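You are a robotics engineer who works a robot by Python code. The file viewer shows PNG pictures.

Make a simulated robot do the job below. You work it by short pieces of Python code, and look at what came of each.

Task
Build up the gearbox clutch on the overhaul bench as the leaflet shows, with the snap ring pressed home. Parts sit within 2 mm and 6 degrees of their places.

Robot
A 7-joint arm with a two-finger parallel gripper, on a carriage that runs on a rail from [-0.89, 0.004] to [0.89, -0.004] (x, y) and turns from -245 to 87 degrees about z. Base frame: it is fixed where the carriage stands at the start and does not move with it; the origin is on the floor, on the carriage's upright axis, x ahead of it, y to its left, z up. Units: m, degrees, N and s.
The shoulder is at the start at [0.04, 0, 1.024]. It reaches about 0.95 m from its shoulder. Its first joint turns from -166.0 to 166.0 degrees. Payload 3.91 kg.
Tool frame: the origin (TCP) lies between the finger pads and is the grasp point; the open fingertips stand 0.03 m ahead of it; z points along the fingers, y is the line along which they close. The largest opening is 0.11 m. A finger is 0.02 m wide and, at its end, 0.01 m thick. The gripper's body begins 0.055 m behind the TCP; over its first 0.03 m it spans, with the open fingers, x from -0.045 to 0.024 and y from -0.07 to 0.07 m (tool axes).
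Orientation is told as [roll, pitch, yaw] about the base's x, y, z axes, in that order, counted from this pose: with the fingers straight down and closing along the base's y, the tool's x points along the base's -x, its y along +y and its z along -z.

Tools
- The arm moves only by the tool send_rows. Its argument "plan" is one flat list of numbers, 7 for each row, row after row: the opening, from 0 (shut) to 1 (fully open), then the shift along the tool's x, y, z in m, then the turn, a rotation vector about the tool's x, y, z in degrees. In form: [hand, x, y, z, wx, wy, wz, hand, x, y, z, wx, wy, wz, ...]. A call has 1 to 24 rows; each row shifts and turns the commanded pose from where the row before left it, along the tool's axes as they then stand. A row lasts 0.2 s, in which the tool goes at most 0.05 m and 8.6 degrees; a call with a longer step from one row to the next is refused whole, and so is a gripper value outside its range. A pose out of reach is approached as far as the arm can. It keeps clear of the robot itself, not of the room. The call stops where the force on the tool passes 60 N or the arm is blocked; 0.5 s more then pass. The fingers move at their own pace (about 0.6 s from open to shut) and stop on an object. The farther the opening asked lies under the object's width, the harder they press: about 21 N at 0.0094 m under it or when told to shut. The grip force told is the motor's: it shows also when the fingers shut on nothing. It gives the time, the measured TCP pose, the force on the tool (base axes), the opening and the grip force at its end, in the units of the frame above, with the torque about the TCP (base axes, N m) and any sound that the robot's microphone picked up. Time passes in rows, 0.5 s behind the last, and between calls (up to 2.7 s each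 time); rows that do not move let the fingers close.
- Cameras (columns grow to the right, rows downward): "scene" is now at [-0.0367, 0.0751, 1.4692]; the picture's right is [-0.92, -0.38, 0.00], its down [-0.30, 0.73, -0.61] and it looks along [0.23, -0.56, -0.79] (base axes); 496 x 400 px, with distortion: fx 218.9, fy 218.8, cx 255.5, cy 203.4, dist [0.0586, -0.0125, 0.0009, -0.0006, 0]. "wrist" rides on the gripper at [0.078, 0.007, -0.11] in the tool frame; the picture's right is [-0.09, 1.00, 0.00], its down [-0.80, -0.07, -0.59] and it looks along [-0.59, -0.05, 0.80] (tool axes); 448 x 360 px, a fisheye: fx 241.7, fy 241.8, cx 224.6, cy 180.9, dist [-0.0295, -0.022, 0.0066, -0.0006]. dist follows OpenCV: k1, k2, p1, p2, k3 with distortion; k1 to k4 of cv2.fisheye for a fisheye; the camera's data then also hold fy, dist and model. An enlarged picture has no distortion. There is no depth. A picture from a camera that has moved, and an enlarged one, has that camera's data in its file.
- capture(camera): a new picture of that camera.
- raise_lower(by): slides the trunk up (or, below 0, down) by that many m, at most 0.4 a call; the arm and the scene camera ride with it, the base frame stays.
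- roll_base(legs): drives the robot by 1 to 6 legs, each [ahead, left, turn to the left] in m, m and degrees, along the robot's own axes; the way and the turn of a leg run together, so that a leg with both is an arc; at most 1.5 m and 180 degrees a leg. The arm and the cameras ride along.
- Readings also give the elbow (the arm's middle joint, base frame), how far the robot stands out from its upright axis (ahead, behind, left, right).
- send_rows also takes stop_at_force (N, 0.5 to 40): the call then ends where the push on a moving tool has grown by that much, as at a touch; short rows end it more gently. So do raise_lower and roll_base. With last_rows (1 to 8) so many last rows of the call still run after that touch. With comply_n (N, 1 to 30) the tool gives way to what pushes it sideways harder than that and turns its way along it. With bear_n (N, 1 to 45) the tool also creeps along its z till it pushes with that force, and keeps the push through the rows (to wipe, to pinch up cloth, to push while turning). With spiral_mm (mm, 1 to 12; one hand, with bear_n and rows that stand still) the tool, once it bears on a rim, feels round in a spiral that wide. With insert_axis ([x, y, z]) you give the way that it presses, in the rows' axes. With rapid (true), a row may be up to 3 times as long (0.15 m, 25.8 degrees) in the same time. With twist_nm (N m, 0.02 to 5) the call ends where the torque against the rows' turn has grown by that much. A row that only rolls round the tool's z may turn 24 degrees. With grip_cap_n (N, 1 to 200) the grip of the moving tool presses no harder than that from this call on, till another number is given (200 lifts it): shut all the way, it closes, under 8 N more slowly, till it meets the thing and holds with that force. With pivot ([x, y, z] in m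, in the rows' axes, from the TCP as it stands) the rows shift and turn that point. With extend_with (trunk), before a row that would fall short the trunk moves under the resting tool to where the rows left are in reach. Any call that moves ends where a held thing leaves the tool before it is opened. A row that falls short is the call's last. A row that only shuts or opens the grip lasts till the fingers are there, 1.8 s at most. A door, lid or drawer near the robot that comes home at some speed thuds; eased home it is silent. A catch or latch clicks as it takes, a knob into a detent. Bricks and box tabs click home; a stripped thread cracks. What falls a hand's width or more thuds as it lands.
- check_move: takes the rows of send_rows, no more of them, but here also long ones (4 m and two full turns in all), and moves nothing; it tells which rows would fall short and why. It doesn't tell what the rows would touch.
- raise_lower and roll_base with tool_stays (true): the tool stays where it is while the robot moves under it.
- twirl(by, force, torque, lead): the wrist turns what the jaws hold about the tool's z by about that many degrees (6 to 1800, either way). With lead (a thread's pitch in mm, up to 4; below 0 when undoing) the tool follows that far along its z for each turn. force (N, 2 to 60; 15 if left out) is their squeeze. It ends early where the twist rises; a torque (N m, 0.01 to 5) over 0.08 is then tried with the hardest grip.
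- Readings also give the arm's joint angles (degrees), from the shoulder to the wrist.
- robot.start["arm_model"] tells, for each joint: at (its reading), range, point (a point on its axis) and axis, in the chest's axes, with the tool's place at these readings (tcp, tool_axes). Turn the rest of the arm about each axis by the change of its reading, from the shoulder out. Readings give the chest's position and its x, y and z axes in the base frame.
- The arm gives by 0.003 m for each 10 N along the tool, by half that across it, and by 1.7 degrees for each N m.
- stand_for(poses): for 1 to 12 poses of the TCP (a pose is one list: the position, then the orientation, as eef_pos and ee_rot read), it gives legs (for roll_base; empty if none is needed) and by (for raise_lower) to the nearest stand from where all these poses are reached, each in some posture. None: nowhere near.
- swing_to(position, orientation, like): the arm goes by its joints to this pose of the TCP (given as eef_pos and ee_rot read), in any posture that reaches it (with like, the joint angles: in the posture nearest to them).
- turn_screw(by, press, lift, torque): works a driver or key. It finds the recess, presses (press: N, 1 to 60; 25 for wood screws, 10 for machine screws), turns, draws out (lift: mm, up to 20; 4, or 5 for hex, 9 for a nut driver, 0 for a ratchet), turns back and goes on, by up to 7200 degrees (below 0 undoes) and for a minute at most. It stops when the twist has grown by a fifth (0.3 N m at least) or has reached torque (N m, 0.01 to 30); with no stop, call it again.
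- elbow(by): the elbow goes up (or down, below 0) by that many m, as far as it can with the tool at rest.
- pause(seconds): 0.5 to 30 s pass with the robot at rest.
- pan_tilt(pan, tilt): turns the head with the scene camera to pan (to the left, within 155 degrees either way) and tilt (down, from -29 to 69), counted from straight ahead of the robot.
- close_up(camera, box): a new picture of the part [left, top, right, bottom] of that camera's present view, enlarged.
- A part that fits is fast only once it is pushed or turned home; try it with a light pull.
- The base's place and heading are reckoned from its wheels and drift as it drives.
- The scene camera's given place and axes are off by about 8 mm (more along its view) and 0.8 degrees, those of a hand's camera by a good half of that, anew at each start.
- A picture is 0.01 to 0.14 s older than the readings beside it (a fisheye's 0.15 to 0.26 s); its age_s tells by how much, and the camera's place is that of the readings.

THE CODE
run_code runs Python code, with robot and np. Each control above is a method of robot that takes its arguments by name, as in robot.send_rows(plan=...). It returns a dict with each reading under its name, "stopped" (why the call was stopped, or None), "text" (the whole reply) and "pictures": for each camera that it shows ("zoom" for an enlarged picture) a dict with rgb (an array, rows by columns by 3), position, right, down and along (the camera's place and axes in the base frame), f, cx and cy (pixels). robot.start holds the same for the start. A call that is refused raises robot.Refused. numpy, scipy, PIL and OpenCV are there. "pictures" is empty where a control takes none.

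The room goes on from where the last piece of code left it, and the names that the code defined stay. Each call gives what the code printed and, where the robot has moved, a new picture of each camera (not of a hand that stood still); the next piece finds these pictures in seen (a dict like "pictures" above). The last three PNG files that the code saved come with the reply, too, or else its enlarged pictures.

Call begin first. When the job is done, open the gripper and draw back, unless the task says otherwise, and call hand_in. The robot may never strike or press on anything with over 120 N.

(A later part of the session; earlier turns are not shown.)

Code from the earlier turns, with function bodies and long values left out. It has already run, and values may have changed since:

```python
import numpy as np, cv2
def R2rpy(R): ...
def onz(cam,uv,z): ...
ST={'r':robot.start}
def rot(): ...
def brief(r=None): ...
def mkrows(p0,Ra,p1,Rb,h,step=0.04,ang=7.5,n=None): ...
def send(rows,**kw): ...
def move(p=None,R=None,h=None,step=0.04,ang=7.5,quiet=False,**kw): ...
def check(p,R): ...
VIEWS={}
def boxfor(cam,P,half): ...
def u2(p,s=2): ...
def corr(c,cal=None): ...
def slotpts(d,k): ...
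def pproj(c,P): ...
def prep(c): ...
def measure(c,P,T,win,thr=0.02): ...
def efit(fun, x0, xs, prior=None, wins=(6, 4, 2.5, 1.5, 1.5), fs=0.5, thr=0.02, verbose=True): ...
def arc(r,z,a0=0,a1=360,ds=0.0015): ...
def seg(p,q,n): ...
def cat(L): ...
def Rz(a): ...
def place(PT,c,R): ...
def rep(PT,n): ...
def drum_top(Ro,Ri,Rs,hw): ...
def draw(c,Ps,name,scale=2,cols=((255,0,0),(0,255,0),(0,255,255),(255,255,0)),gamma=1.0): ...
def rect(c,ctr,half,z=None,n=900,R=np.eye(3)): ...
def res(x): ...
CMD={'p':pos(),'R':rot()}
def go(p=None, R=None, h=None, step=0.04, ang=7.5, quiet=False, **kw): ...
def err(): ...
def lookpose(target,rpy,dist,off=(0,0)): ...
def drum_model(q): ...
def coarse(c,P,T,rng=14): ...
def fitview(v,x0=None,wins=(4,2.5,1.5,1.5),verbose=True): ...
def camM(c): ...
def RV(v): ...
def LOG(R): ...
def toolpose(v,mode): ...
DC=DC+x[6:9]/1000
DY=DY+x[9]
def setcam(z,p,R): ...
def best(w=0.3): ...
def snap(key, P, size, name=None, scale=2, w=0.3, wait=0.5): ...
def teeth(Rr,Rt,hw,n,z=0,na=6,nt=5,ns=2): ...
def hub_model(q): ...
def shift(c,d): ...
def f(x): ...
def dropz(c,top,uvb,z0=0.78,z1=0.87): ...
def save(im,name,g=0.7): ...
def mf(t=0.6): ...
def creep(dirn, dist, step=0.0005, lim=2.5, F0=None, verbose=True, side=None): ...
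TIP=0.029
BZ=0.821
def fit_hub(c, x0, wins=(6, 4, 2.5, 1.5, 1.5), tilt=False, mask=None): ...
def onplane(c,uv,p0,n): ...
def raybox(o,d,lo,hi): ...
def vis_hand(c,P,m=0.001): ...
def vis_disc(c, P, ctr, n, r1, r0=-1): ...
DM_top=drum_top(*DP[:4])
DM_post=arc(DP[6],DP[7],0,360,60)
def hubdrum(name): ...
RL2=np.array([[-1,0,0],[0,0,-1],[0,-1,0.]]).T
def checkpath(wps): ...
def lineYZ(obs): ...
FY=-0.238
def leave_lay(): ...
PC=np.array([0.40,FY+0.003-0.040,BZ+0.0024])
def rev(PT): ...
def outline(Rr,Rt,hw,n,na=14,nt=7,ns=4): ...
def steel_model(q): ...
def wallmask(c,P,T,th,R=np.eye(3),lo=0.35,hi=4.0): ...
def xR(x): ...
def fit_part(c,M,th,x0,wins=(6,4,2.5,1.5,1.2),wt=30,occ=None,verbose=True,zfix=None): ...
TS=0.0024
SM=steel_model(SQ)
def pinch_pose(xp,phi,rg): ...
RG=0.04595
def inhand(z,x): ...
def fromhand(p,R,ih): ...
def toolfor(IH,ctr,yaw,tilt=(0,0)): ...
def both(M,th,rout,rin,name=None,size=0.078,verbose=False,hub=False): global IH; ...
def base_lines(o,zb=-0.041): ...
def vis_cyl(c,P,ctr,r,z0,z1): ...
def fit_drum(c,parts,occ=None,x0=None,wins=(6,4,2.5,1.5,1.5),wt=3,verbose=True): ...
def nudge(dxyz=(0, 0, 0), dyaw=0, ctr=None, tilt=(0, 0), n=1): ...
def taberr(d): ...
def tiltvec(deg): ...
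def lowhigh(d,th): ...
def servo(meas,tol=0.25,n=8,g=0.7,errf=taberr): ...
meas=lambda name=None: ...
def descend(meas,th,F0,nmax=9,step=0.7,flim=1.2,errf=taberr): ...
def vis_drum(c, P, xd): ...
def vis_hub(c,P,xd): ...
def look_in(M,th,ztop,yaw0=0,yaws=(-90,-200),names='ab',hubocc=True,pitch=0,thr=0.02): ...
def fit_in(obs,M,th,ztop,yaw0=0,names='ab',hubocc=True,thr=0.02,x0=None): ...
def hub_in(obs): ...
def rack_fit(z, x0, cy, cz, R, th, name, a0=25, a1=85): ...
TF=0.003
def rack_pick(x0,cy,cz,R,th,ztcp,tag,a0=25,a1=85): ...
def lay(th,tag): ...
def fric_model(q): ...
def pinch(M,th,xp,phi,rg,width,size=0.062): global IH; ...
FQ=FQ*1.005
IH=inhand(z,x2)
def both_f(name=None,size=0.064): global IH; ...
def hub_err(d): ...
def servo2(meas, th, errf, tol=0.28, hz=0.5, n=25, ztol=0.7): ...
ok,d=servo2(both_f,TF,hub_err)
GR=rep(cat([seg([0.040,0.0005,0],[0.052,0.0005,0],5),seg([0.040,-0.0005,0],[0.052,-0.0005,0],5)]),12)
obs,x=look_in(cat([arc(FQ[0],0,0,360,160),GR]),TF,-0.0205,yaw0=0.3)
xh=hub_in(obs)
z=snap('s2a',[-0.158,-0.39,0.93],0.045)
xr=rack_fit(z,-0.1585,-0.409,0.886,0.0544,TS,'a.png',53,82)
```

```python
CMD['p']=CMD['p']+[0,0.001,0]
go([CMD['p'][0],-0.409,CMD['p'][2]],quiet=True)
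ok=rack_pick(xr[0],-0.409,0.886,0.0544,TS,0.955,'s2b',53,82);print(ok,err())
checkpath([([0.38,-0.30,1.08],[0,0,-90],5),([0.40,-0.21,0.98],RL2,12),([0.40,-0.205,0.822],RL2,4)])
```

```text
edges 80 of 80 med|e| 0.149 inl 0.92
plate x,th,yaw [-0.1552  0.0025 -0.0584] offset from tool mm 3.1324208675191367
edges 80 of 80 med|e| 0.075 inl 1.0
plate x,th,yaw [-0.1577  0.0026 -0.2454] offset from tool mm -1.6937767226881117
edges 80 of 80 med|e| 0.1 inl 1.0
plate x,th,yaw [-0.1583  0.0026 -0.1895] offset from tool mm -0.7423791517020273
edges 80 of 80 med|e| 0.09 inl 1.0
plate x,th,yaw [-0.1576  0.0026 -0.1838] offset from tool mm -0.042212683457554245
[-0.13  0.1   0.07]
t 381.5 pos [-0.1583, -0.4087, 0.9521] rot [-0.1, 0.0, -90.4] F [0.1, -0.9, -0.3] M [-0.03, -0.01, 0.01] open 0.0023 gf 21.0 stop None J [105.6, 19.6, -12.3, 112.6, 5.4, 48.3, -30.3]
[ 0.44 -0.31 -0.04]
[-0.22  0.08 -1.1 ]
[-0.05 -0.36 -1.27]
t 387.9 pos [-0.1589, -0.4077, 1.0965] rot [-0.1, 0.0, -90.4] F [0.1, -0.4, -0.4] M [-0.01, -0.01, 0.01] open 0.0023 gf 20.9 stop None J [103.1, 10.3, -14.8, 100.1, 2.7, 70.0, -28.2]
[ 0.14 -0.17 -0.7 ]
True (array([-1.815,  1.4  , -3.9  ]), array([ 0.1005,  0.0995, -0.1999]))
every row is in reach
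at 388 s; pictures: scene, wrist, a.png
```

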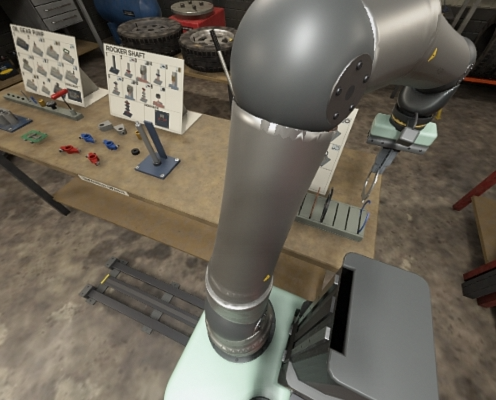

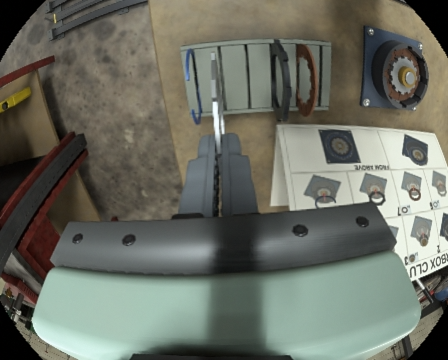

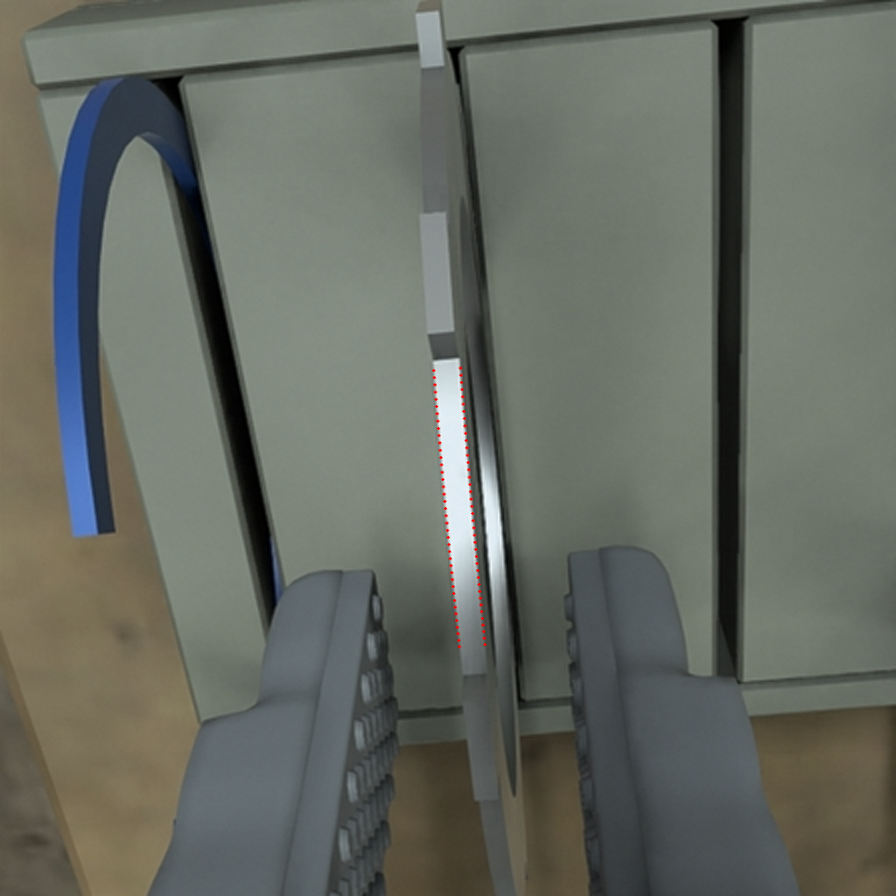

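```python
print(ST['r']['text'])
def resync(name=None,apply=True):
    z=snap('rs',DC,0.09,w=1.0)
    xd,Pd=fit_drum(z,[DM_top,DM_post],wins=(8,6,4,2.5,1.5,1.5),wt=10)
    if name: draw(z,[Pd],name)
    true=z['tp']-(xd[:3]-DC)
    print('true-cmd mm',((true-CMD['p'])*1000).round(2),'read-cmd',err()[0].round(2),'yaw',round(xd[3]-DY,2),xd[4:].round(2))
    return true-CMD['p']
go([0.10,-0.37,1.07],[0,0,-90],step=0.03,quiet=True);o1=resync('a.png')
go([0.24,-0.35,1.07],[0,0,-90],step=0.03,quiet=True);o2=resync()
```

```text
time_s: 388.5
eef_pos: [-0.1591, -0.4076, 1.0961]
ee_rot: [-0.1, 0.1, -90.4]
force: [0.1, -0.6, -0.8]
mean force: [0.14, -0.17, -0.7]
moment: [-0.02, -0.01, -0.02]
opening: 0.0023
gripper_force: 21.0
joint angles: [103.1, 10.3, -14.8, 100.1, 2.7, 69.9, -28.2]
elbow: [0.0085, -0.1008, 1.3891]
trunk travel left (down, up): [-0.469, 0.121]
robot x, y, heading: [-0.0023, -0.0009, -0.1]
stands out: [1.1, 1.1, 0.22, 0.461]
chest position: [-0.0001, 0.0, 1.0239]
chest axes: [[1.0, 0.0, 0.0], [0.0, 1.0, 0.0], [0.0, 0.0, 1.0]]
head pan, tilt: [-67.6, 52.5]
edges 512 of 584 med|e| 0.095 inl 0.97
true-cmd mm [-1.37 -0.64 -0.77] read-cmd [-1.   0.2 -1.6] yaw 0.0 [0.03 0.01]
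edges 436 of 584 med|e| 0.072 inl 0.96
true-cmd mm [-1.55  0.32 -1.17] read-cmd [-2.8  0.6 -1.7] yaw -0.03 [0. 0.]
at 393 s; pictures: scene, wrist, a.png
```

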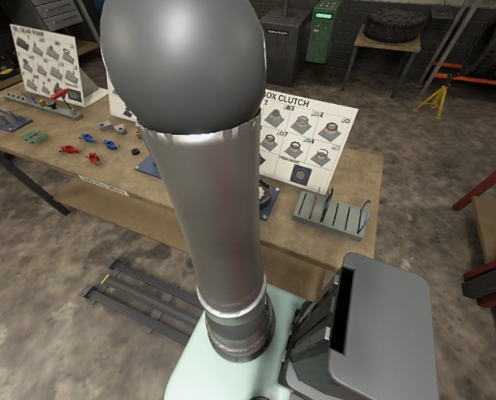

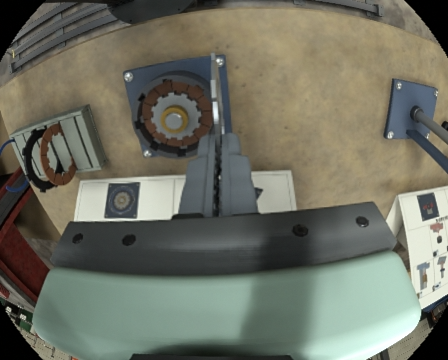

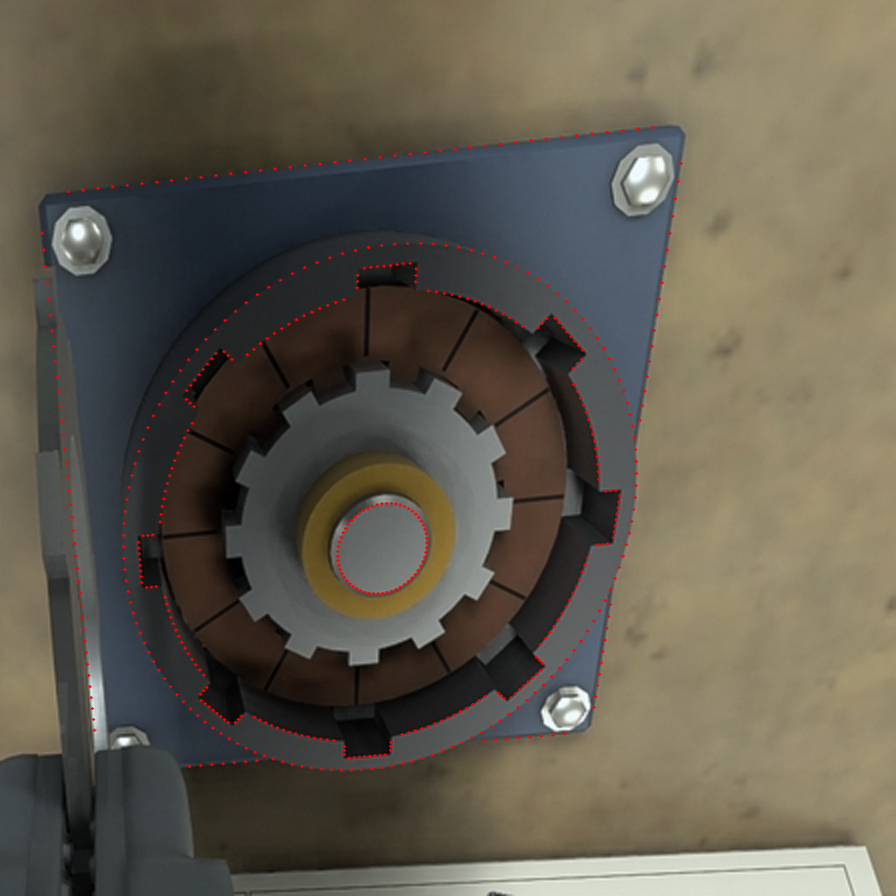

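```python
CMD['p']=CMD['p']+[-0.001,0,-0.0007]
def lay(th,tag,x=0.40):
    go([0.38,-0.30,1.08],[0,0,-90],step=0.03,quiet=True)
    go([x,-0.21,0.98],RL2,step=0.02,ang=6,quiet=True)
    go([x,FY+0.004+TIP,0.86],RL2,step=0.015,quiet=True)
    go([x,FY+0.0035+TIP,BZ+th/2+0.005],RL2,step=0.005)
    F0=mf(2.0);print(F0)
    lg=creep([0,0,-1],0.008,step=0.0005,lim=1.5,F0=F0,side=3.5,verbose=False);print(lg[-3:].round(2))
    snap(tag,CMD['p']+[0,-0.04,0],0.05,'c.png')
    return lg[-1,5]>1.5 and abs(CMD['p'][2]-BZ-th/2)<0.0025
def straddle(M,th,phi,rg,h,yaw0=0,pc=None):
    pc=PC if pc is None else pc
    z=snap('p0',pc,0.072)
    x0=np.r_[pc[0],pc[1],BZ+th,yaw0,0,0]
    P,T=place(M,x0[:3],xR(x0));dx,dy=coarse(z,P,T,rng=20)
    x0[:3]=onz(z,pproj(z,x0[None,:3])[0]+[dx,dy],BZ+th)[0]
    xp,P=fit_part(z,M,th,x0,wins=(6,4,3,2,1.2),zfix=BZ+th);print(xp);draw(z,[P],'a.png')
    p,rpy=pinch_pose(xp,phi,rg)
    go(p+[0,0,0.89],rpy,h=h,step=0.025,quiet=True)
    go(p+[0,0,0.860],rpy,step=0.008)
    z=snap('p1',xp[:3],0.064)
    xp,P=fit_part(z,M,th,xp);print(xp);draw(z,[P],'b.png')
    p,rpy=pinch_pose(xp,phi,rg);print((p-z['tp'])*1000,rpy,R2rpy(z['tR']))
    return xp
ok=lay(TS,'lays2');print(ok)
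if ok:
    go(CMD['p']+[0,0,0.0005],quiet=True);leave_lay()
    xp=straddle(SM,TS,-22.5,RG,0.25)
```

```text
t 403.0 pos [0.3993, -0.206, 0.8266] rot [-90.0, -0.2, -0.3] F [0.0, -0.1, -1.0] M [0.03, 0.01, 0.02] open 0.0023 gf 20.9 stop None J [8.7, 59.4, 8.7, 124.6, -93.6, 97.7, 93.4]
[-0.1  -0.09 -1.05]
[[ 400.   -205.5   821.7     0.17    0.      0.21    0.05    0.      0.01]
 [ 400.   -205.5   821.2     0.09    0.08    0.41    0.06    0.      0.03]
 [ 400.   -205.5   820.7     0.38    0.17    3.3    -0.05    0.04   -0.01]]
True
t 427.5 pos [0.3997, -0.2704, 0.9805] rot [0.0, 0.0, -90.2] F [0.1, 0.0, 0.3] M [-0.01, -0.01, -0.01] open 0.1102 gf 0.0 stop None J [53.1, 17.1, 18.8, 111.7, -6.9, 52.1, 59.4]
edges 222 of 342 med|e| 0.318 inl 1.0
[ 0.4004 -0.2724  0.8234 -0.1514  0.0143 -0.0004]
t 430.4 pos [0.4424, -0.2902, 0.8605] rot [0.0, 0.2, -112.7] F [0.2, -0.1, 0.2] M [0.0, 0.02, 0.01] open 0.0272 gf 0.1 stop None J [44.9, 33.8, 11.4, 107.5, -9.6, 39.6, 84.8]
edges 170 of 342 med|e| 0.086 inl 1.0
[ 0.4002 -0.2726  0.8223 -0.2465  0.0137  0.0065]
[  -0.069    -0.2503 -860.27  ] [0, 0, np.float64(-112.746455675149)] [   0.05      0.1    -112.6758]
at 431 s; pictures: scene, wrist, c.png, a.png, b.png
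```

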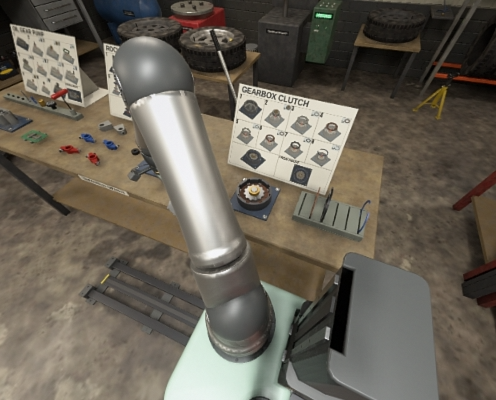

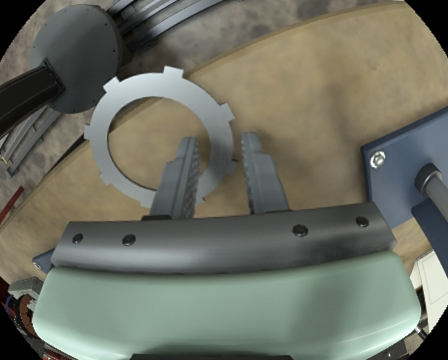

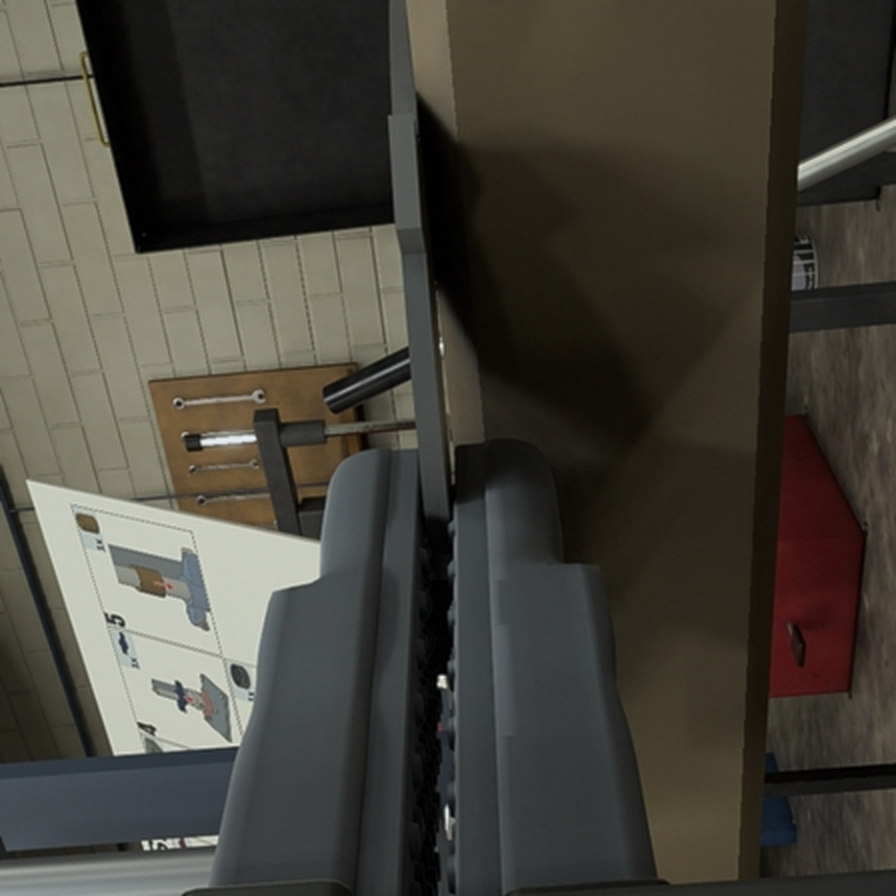

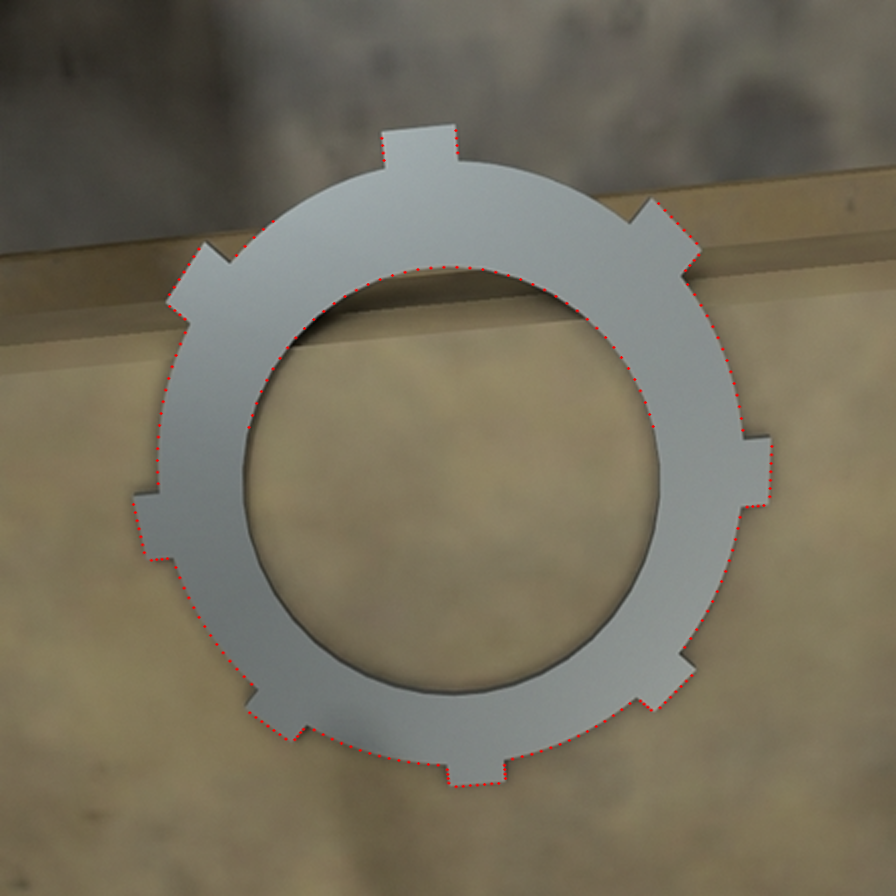

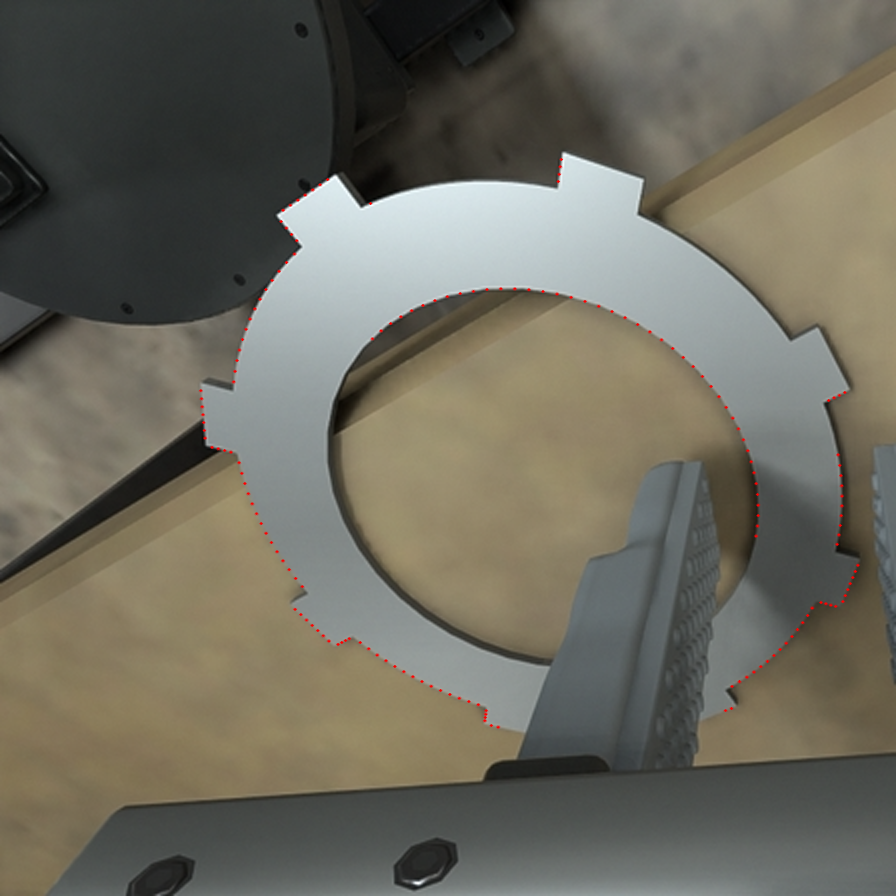

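```python
CMD['p']=CMD['p']+[0,0,0.0007]
def pinch(M,th,xp,phi,rg,width,size=0.062,up=0.0003):
    global IH
    p,rpy=pinch_pose(xp,phi,rg);z=VIEWS['p1'];dd=(p-z['tp'])*[1,1,0]
    go((CMD['p']+dd*0.8)*[1,1,0]+[0,0,0.852],Rz((rpy[2]-R2rpy(z['tR'])[2]+180)%360-180)@CMD['R'],step=0.002,quiet=True)
    F0=mf(1.5)
    lg=creep([0,0,-1],0.004,step=0.0004,lim=1.5,F0=F0,verbose=False);print(lg[-2:].round(2))
    zc=CMD['p'][2]+lg[-1,5]/5500;print('contact',zc)
    if abs(zc-0.850)>0.0012: print('unexpected contact');return None
    go([CMD['p'][0],CMD['p'][1],zc+up],quiet=True)
    go(h=(width+0.003)/0.11,quiet=True);go(h=0.0);print(mf()-F0)
    z=snap('p2a',xp[:3],size);xa,P=fit_part(z,M,th,xp,wt=0.2);print('on bench, in hand',inhand(z,xa)[0]*1000,xa[3:])
    go(CMD['p']+[0,0,0.007],step=0.002);print(mf()-F0)
    z=snap('p2',xp[:3],size)
    x2,P=fit_part(z,M,th,xa+[0,0,0.0065,0,0,0],wt=0.2);print(x2);IH=inhand(z,x2);print(IH[0]*1000);draw(z,[P],'b.png')
    return x2
x2=pinch(SM,TS,xp,-22.5,RG,0.0169)
if x2 is not None and np.hypot(*x2[4:])<1 and x2[2]>BZ+TS+0.004:
    go([CMD['p'][0],CMD['p'][1],0.93],step=0.015,quiet=True)
    p,R=toolfor(IH,DC+[0,0,0.035],DY);go(p,R,step=0.02)
    p,R=toolfor(IH,DC+[0,0,0.006+TS],DY);go(p,R,step=0.005)
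    nudge(tilt=tiltvec(2.5),n=3)
    meas('a.png')
```

```text
[[ 442.75 -290.31  849.6    -0.17    0.03   -0.05   -0.02    0.02    0.02]
 [ 442.75 -290.31  849.2     0.37    0.16    2.76   -0.03    0.03   -0.04]]
contact 0.8497018181818184
t 443.1 pos [0.4438, -0.2902, 0.8498] rot [0.1, 0.1, -113.2] F [0.6, -0.5, 0.3] M [0.02, -0.05, 0.01] open 0.0155 gf 21.2 stop None J [44.4, 34.9, 10.9, 107.7, -9.7, 38.3, 85.3]
[ 0.3  -0.35  0.23]
edges 154 of 342 med|e| 0.078 inl 1.0
on bench, in hand [  0.571  -46.2343  27.0103] [-1.8239 -0.1232  0.1028]
t 445.3 pos [0.443, -0.2907, 0.8569] rot [0.1, 0.1, -113.0] F [-0.2, -0.3, -0.3] M [-0.02, -0.07, 0.01] open 0.0154 gf 20.7 stop None J [44.4, 34.1, 10.9, 107.6, -9.4, 39.0, 85.2]
[-0.14  0.35 -0.64]
edges 167 of 342 med|e| 0.072 inl 1.0
[ 0.4005 -0.2719  0.8299 -1.7257 -0.1421  0.0779]
[  0.5539 -46.2494  27.0212]
t 451.1 pos [0.2097, -0.4072, 0.9312] rot [0.1, 0.6, -111.6] F [0.4, 1.1, -1.4] M [-0.05, -0.02, 0.03] open 0.0154 gf 21.1 stop None J [74.9, 20.2, 8.6, 115.9, -3.5, 44.5, 47.3]
t 452.6 pos [0.2116, -0.4072, 0.903] rot [0.1, 0.6, -111.6] F [0.1, -0.5, -1.3] M [-0.02, -0.01, 0.0] open 0.0154 gf 20.9 stop None J [74.2, 23.1, 8.0, 117.0, -4.0, 40.6, 47.7]
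rel [-0.55  0.05  7.99 -0.16 -0.73 -2.42] inhand [  0.53 -46.23  27.05] drum [0.23 0.1  0.52] [-0.12 -0.13 -0.01]
at 454 s; pictures: scene, wrist, b.png, a.png
```

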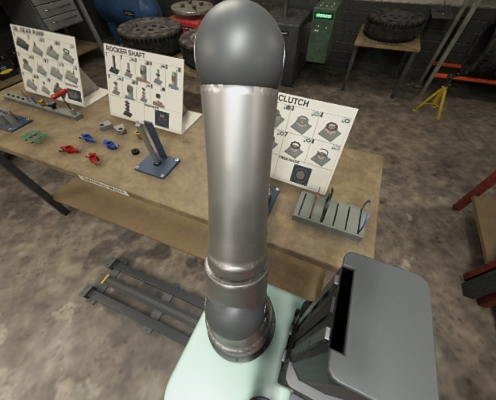

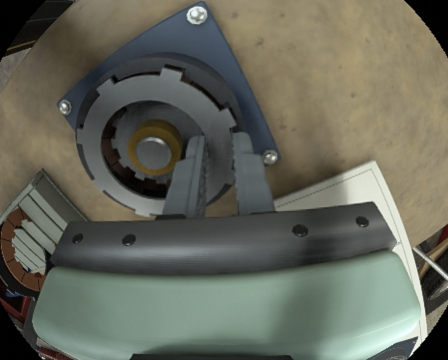

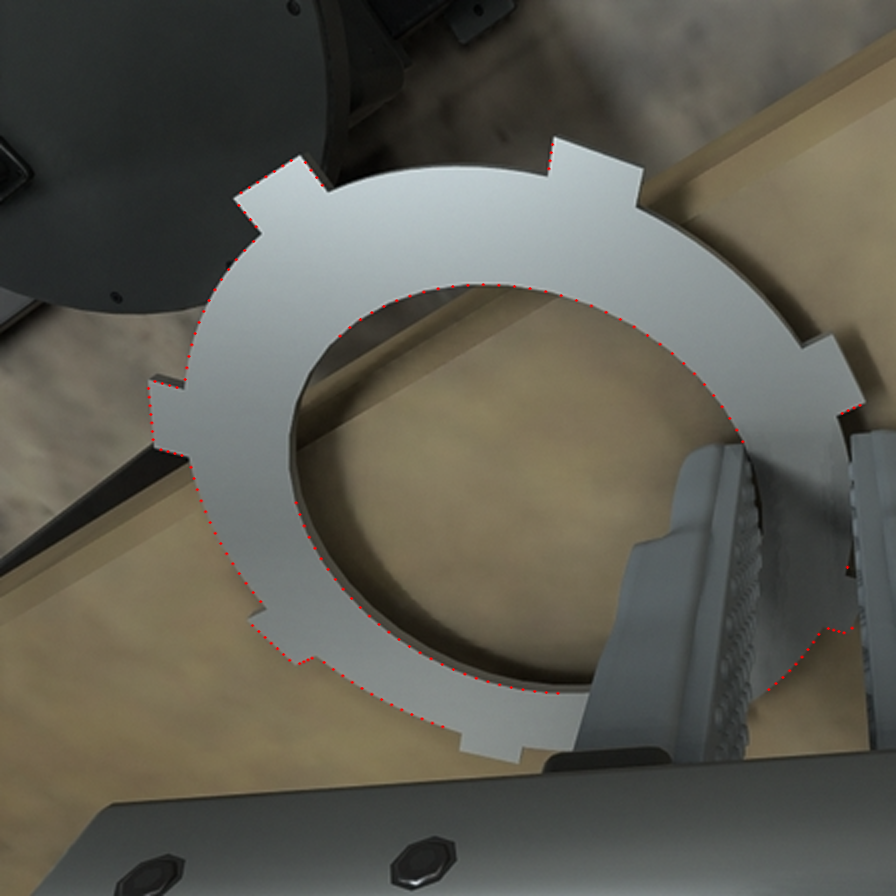

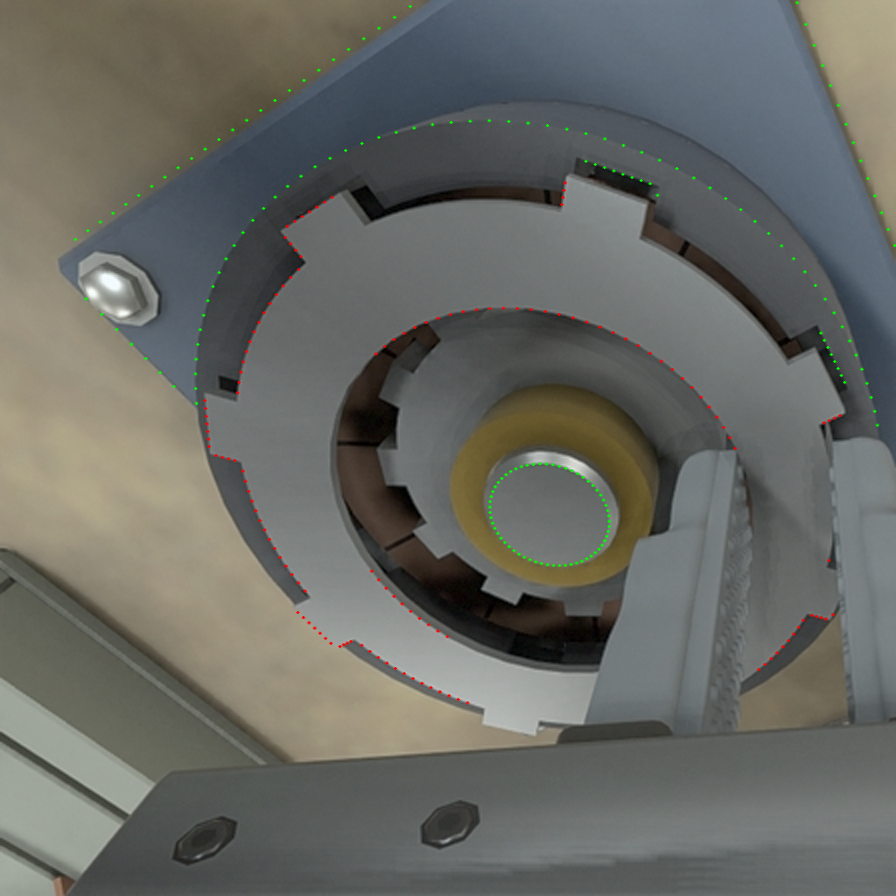

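```python
def base_lines(o,zb=-0.041):
    return cat([place(seg([0.0787+o[k]/1000,-0.073,zb],[0.0787+o[k]/1000,0.073,zb],40),[0,0,0],Rz(90*k)) for k in range(4)])
def enter(meas,th,tol=0.33,n=40):
    F0=mf(1.5);t0=None;inn=False
    for i in range(n):
        d,xp,xd,z=meas();lo,hi=lowhigh(d,th);tl=np.hypot(d[4],d[5]);t0=t0 or tl;e=taberr(d)
        F=np.array(ST['r']['mean force'])-F0
        print('    lo %.2f hi %.2f err %.2f tilt %.2f'%(lo,hi,e,tl),F.round(1))
        if t0-tl>0.6 or F[2]>2.0: return 'snag',d
        if hi<0.8: return 'down',d
        if lo<-0.6: inn=True
        g=0.35;c=[-d[0]*g,-d[1]*g];cy=-d[3]*g if abs(d[3])>0.1 else 0
        if inn: dz=-min(0.7,hi-0.3)
        elif lo>1.3: dz=-min(1.0,lo-0.8)
        elif e<tol: dz=-0.9;c=[0,0];cy=0
        else: dz=(0.5-lo)*0.4 if lo<0.2 else 0
        nudge([c[0],c[1],dz],cy)
    return 'count',d
st,d=enter(meas,TS);print(st);meas('a.png');
```

```text
rel [-0.51 -0.03  7.99 -0.2  -0.75 -2.43] inhand [  0.52 -46.23  27.06] drum [0.18 0.17 0.51] [-0.07 -0.12 -0.01]
    lo 3.17 hi 8.00 err 0.71 tilt 2.55 [ 0.  -0.1  0.1]
rel [ 0.46  0.32  6.76 -0.19 -0.75 -2.4 ] inhand [  0.49 -46.22  27.03] drum [-0.06 -0.22  0.62] [-0.04 -0.11 -0.06]
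    lo 1.97 hi 6.74 err 0.74 tilt 2.51 [ 0.3 -0.2  0.2]
rel [ 0.48  0.32  6.78 -0.2  -0.78 -2.39] inhand [  0.51 -46.22  27.07] drum [-0.14 -0.28 -0.13] [ 0.01 -0.07 -0.07]
    lo 1.99 hi 6.76 err 0.76 tilt 2.51 [ 0.  -0.2  0.2]
rel [-0.07  0.49  4.92 -0.15 -0.81 -2.37] inhand [  0.49 -46.23  27.1 ] drum [-0.03 -0.44  0.16] [-0.02 -0.04 -0.06]
    lo 0.14 hi 4.89 err 0.64 tilt 2.50 [ 0.4 -0.1  0.2]
rel [-0.06  0.53  4.95 -0.19 -0.82 -2.4 ] inhand [  0.5  -46.23  27.08] drum [-0.02 -0.58  0.24] [ 0.06 -0.05 -0.06]
    lo 0.14 hi 4.96 err 0.71 tilt 2.53 [ 0.5 -0.   0.4]
rel [-0.1   0.49  4.86 -0.14 -0.83 -2.35] inhand [  0.47 -46.27  27.09] drum [-0.   -0.68  0.41] [ 0.04 -0.05 -0.08]
    lo 0.10 hi 4.83 err 0.63 tilt 2.49 [ 0.3 -0.2  0.1]
rel [-0.04  0.46  5.62 -0.11 -0.83 -2.38] inhand [  0.49 -46.27  27.07] drum [-0.07 -0.93 -0.12] [ 0.05 -0.07 -0.08]
    lo 0.83 hi 5.62 err 0.57 tilt 2.52 [ 0.5 -0.4  0.2]
rel [ 0.33 -0.13  5.27 -0.16 -0.81 -2.41] inhand [  0.49 -46.23  27.05] drum [-0.17 -0.67  0.1 ] [ 0.13 -0.07 -0.08]
    lo 0.46 hi 5.28 err 0.49 tilt 2.54 [-0.1 -0.4 -0.1]
rel [ 0.33 -0.15  5.26 -0.16 -0.81 -2.42] inhand [  0.48 -46.23  27.05] drum [-0.26 -0.61  0.11] [ 0.16 -0.07 -0.07]
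    lo 0.44 hi 5.28 err 0.50 tilt 2.55 [-0.1  0.3  0.3]
rel [-0.12  0.24  5.64  0.36 -0.82 -2.47] inhand [  0.48 -46.27  27.08] drum [-0.33 -0.65  0.11] [-0.08 -0.07 -0.06]
    lo 0.77 hi 5.71 err 0.61 tilt 2.60 [0.  0.4 0.2]
rel [-0.26 -0.5   5.21  0.37 -0.83 -2.44] inhand [  0.49 -46.25  27.07] drum [-0.12 -0.37  0.26] [-0.15 -0.08 -0.09]
    lo 0.37 hi 5.26 err 0.91 tilt 2.58 [ 0.5 -0.   0.1]
rel [-0.06 -0.16  4.85 -0.14 -0.9  -2.5 ] inhand [  0.48 -46.27  27.09] drum [-0.19 -0.46  0.5 ] [ 0.05 -0.08 -0.02]
    lo -0.07 hi 4.97 err 0.30 tilt 2.65 [ 0.3 -0.   0.4]
rel [-0.02 -0.21  4.51 -0.12 -0.91 -2.48] inhand [  0.49 -46.28  27.1 ] drum [-0.23 -0.4   0.14] [ 0.04 -0.08 -0.03]
    lo -0.40 hi 4.63 err 0.34 tilt 2.65 [-0.1 -0.1  0.4]
rel [-0.03 -0.21  4.54 -0.13 -0.92 -2.49] inhand [  0.49 -46.28  27.09] drum [-0.2  -0.36  0.37] [ 0.07 -0.08 -0.03]
    lo -0.39 hi 4.66 err 0.34 tilt 2.66 [ 0.3 -0.2  0.1]
rel [ 0.02 -0.26  5.27 -0.1  -0.9  -2.5 ] inhand [  0.48 -46.26  27.09] drum [-0.2  -0.27  0.1 ] [ 0.06 -0.07 -0.02]
    lo 0.35 hi 5.39 err 0.36 tilt 2.65 [0.7 0.1 0.2]
rel [ 0.03 -0.24  5.26 -0.09 -0.91 -2.51] inhand [  0.48 -46.26  27.09] drum [-0.22 -0.23  0.11] [ 0.06 -0.06 -0.01]
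    lo 0.33 hi 5.40 err 0.32 tilt 2.67 [ 0.1 -0.1  0.2]
rel [ 0.11 -0.29  4.03 -0.11 -0.95 -2.55] inhand [  0.47 -46.26  27.11] drum [-0.48 -0.03  0.51] [ 0.09 -0.04  0.01]
    lo -0.95 hi 4.21 err 0.40 tilt 2.72 [-0.3 -0.1 -0.1]
rel [ 0.11 -0.3   4.03 -0.09 -0.95 -2.55] inhand [  0.48 -46.21  27.1 ] drum [-0.46  0.05  0.04] [ 0.1  -0.04 -0.01]
    lo -0.95 hi 4.21 err 0.40 tilt 2.72 [ 0.2 -0.1  0.2]
rel [-0.09  0.46  3.5  -0.11 -0.94 -2.58] inhand [  0.46 -46.25  27.17] drum [ 0.03 -0.46 -0.18] [ 0.1  -0.04  0.02]
    lo -1.50 hi 3.70 err 0.57 tilt 2.74 [ 0.2 -0.   0.4]
rel [ 0.01  0.33  1.92 -0.1  -0.88 -2.5 ] inhand [  0.44 -46.23  27.17] drum [-0.12 -0.59  0.56] [ 0.1  -0.05  0.02]
    lo -2.99 hi 2.03 err 0.43 tilt 2.65 [ 0.2 -0.1 -0.2]
rel [ 0.11  0.29  1.67 -0.09 -0.87 -2.49] inhand [  0.46 -46.21  27.13] drum [-0.18 -0.62  0.27] [ 0.09 -0.04  0.01]
    lo -3.23 hi 1.77 err 0.38 tilt 2.64 [0.3 0.4 0.4]
rel [ 0.17  0.24  1.21 -0.1  -0.9  -2.53] inhand [  0.46 -46.22  27.11] drum [-0.39 -0.36 -0.1 ] [ 0.12 -0.04  0.01]
    lo -3.74 hi 1.35 err 0.39 tilt 2.68 [0.1 0.1 0.2]
rel [ 0.3   0.15  0.58 -0.1  -0.87 -2.55] inhand [  0.48 -46.23  27.1 ] drum [-0.16 -0.64 -0.32] [ 0.13 -0.06  0.01]
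    lo -4.38 hi 0.74 err 0.42 tilt 2.70 [ 0.5 -0.1  0.2]
down
rel [ 0.35  0.1   0.53 -0.08 -0.85 -2.58] inhand [  0.49 -46.22  27.09] drum [-0.21 -0.59 -0.26] [ 0.11 -0.05  0.03]
at 477 s; pictures: scene, wrist, a.png
```

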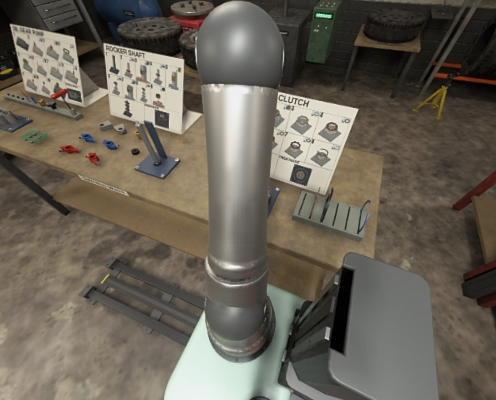

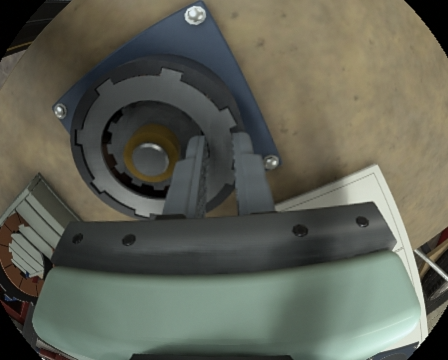

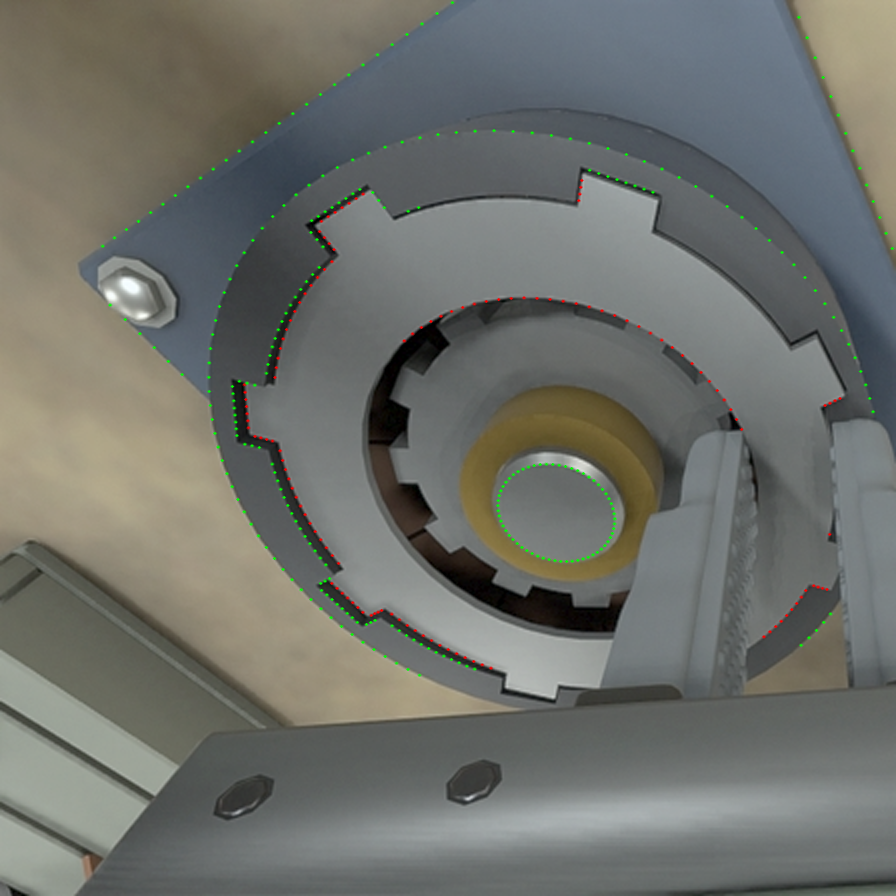

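```python
def settle_release(meas,th,hopen,n=8):
    for i in range(n):
        d,xp,xd,z=meas();e=(z['tp']-xp[:3])[:2];e/=np.linalg.norm(e);t=np.array([-e[1],e[0]])
        rad=d[:2]@e;tan=d[:2]@t+57*np.radians(d[3]);hi=lowhigh(d,th)[1];print('    rad %.2f tan %.2f hi %.2f'%(rad,tan,hi))
        if rad<0.15 and abs(tan)<0.36 and hi<1.0:
            go(h=hopen);return True
        c=-(rad+0.15)*e*0.4-(d[:2]@t)*t*0.35
        nudge([c[0],c[1],-(hi-0.4)*0.4],-d[3]*0.35 if abs(d[3])>0.15 else 0)
    return False
ok=settle_release(meas,TS,0.22);print(ok)
if ok:
    go(CMD['p']+[0,0,0.035],step=0.01,quiet=True)
    obs,x=look_in(SM,TS,-0.018)
    xh=hub_in(obs);HYAW=xh[3];HOFF=xh[:3]-DC
```

```text
rel [ 0.33  0.09  0.52 -0.08 -0.86 -2.57] inhand [  0.49 -46.22  27.09] drum [-0.19 -0.58 -0.25] [ 0.1  -0.05  0.02]
    rad 0.27 tan 0.13 hi 0.70
rel [ 0.33  0.1   0.52 -0.08 -0.86 -2.58] inhand [  0.48 -46.22  27.09] drum [-0.32 -0.59 -0.33] [ 0.11 -0.05  0.02]
    rad 0.27 tan 0.13 hi 0.70
rel [-0.38 -0.26  0.08 -0.08 -0.89 -2.58] inhand [  0.48 -46.22  27.14] drum [-0.4  -0.46  0.13] [ 0.09 -0.02  0.01]
    rad -0.25 tan -0.46 hi 0.27
rel [-0.37 -0.27  0.07 -0.06 -0.89 -2.58] inhand [  0.48 -46.22  27.14] drum [-0.34 -0.37  0.17] [ 0.08 -0.02  0.01]
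    rad -0.25 tan -0.45 hi 0.27
rel [-0.36 -0.28  0.07 -0.09 -0.91 -2.57] inhand [  0.48 -46.25  27.19] drum [-0.32 -0.27  0.16] [ 0.11 -0.04  0.02]
    rad -0.23 tan -0.48 hi 0.26
rel [-0.53  0.37 -0.22 -0.03 -1.02 -2.55] inhand [  0.38 -46.31  27.33] drum [ 0.14 -0.38  0.16] [ 0.08 -0.08  0.02]
    rad -0.64 tan 0.12 hi -0.01
t 482.5 pos [0.2099, -0.4066, 0.8972] rot [2.8, 0.3, -111.1] F [-0.3, -0.2, -0.1] M [0.04, -0.02, -0.04] open 0.0246 gf 0.1 stop None J [76.0, 22.8, 8.8, 118.9, -1.8, 37.0, 44.5]
True
edges 373 of 684 med|e| 0.126 inl 0.99
in drum: offset mm [  0.05   0.11 -17.79] yaw 0.05 tilt [-0.15  0.16]
edges 563 of 600 med|e| 0.183 inl 0.92
hub: offset mm [-0.17  0.16 -9.91] yaw 0.3 tilt [-0.06 -0.04]
at 489 s; pictures: scene, wrist, a.png, b.png
```

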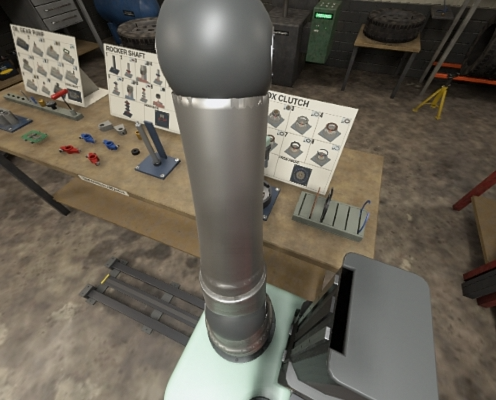

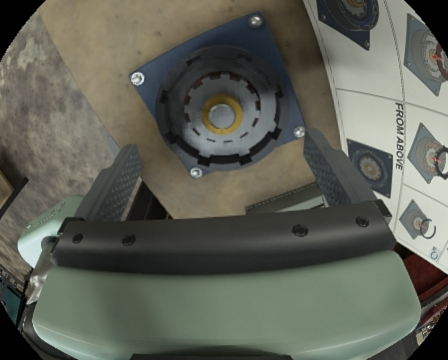

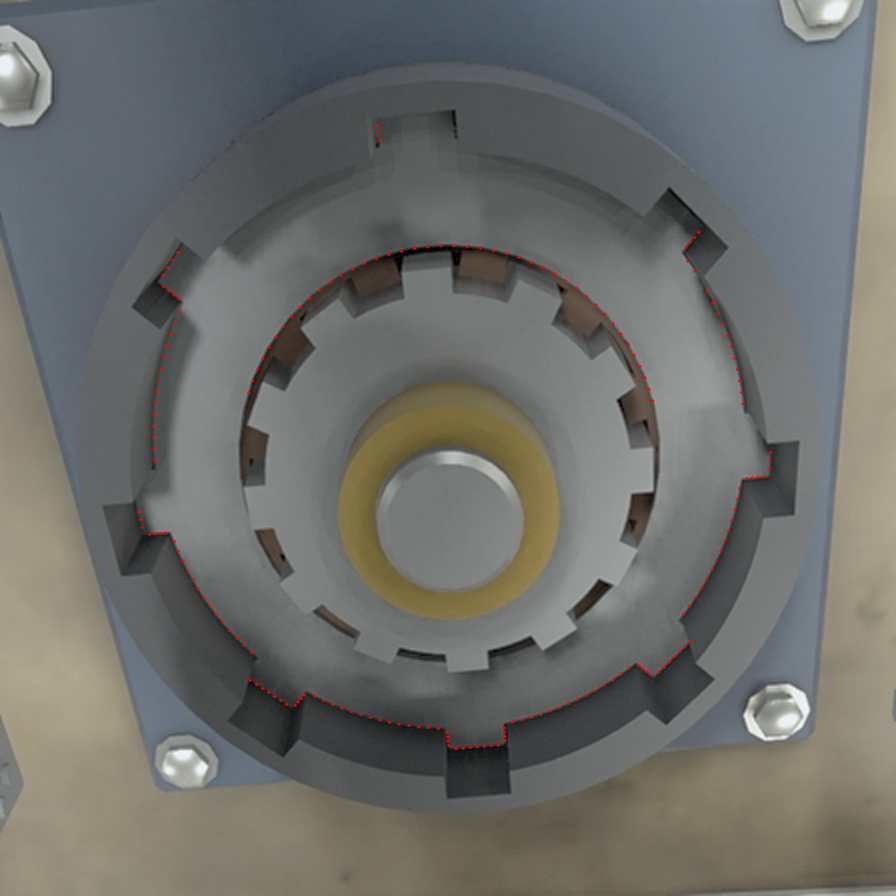

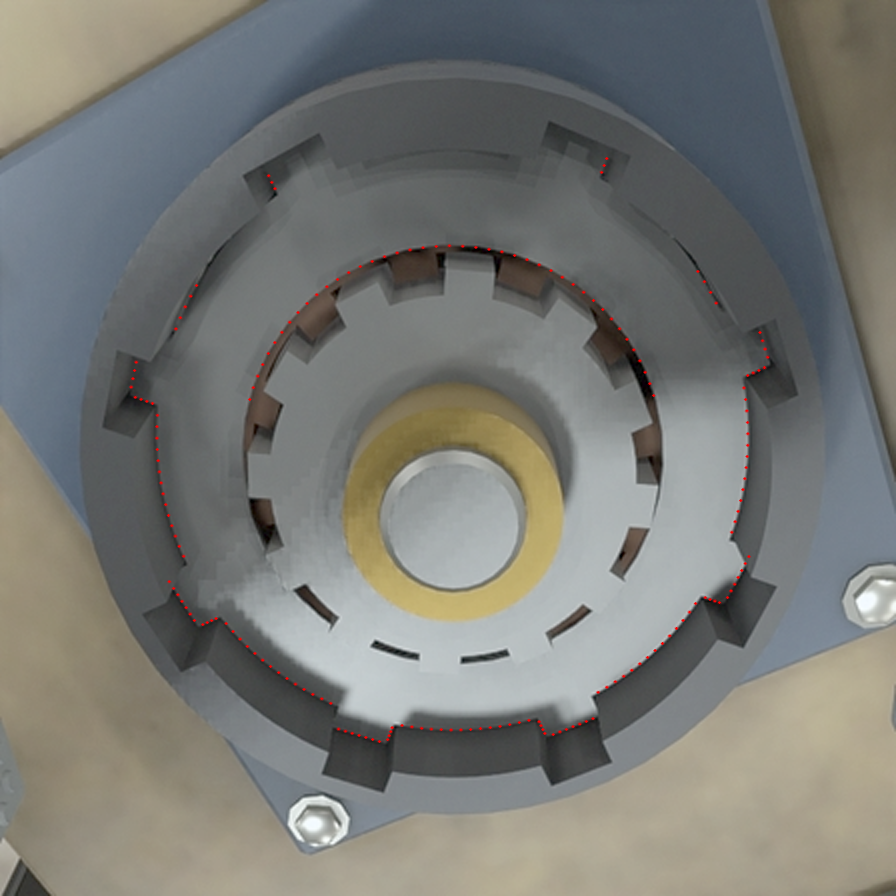

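```python
go([0.12,-0.38,1.03],[0,0,-120],h=0.19,quiet=True)
go([-0.044,-0.409,1.02],[0,0,-90.2],quiet=True)
go([-0.044,-0.409,0.975],step=0.012)
z=snap('f2a',[-0.044,-0.39,0.92],0.045)
xr=rack_fit(z,-0.044,-0.409,0.878,0.0535,TF,'b.png')
if abs(xr[0]+0.044)<0.003:
    ok=rack_pick(xr[0],-0.409,0.878,0.0535,TF,0.9465,'f2b');print(ok,err())
```

```text
t 494.2 pos [-0.0443, -0.4066, 0.9729] rot [0.1, 0.2, -90.5] F [0.1, -1.0, -0.4] M [0.02, 0.01, 0.01] open 0.0213 gf 0.1 stop None J [97.0, 12.7, -5.4, 118.4, 1.6, 49.1, -12.9]
edges 80 of 80 med|e| 0.097 inl 1.0
plate x,th,yaw [-0.044   0.003  -0.2455] offset from tool mm 0.11052723963644179
edges 80 of 80 med|e| 0.11 inl 1.0
plate x,th,yaw [-0.0446  0.003  -0.2314] offset from tool mm 0.09563968717709453
[-0.01  0.56 -0.01]
t 498.4 pos [-0.0462, -0.4066, 0.9458] rot [0.1, 0.1, -90.5] F [-0.6, 0.1, -0.6] M [0.05, 0.01, 0.0] open 0.0028 gf 21.1 stop None J [96.9, 15.3, -5.6, 120.1, 2.2, 44.8, -13.3]
[ 0.16 -0.07 -0.21]
[-0.17  0.03 -0.27]
[-0.3  -0.04 -0.75]
t 504.7 pos [-0.0427, -0.4085, 1.0993] rot [0.1, 0.1, -90.5] F [-0.3, -1.1, -0.3] M [0.03, -0.01, 0.02] open 0.0029 gf 21.0 stop None J [94.4, 4.6, -7.7, 106.7, 0.7, 68.9, -11.8]
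[ 0.15  0.13 -0.63]
True (array([ 1.3095,  0.9   , -0.4   ]), array([ 0.0994, -0.1006, -0.3001]))
at 505 s; pictures: scene, wrist, b.png, a.png
```

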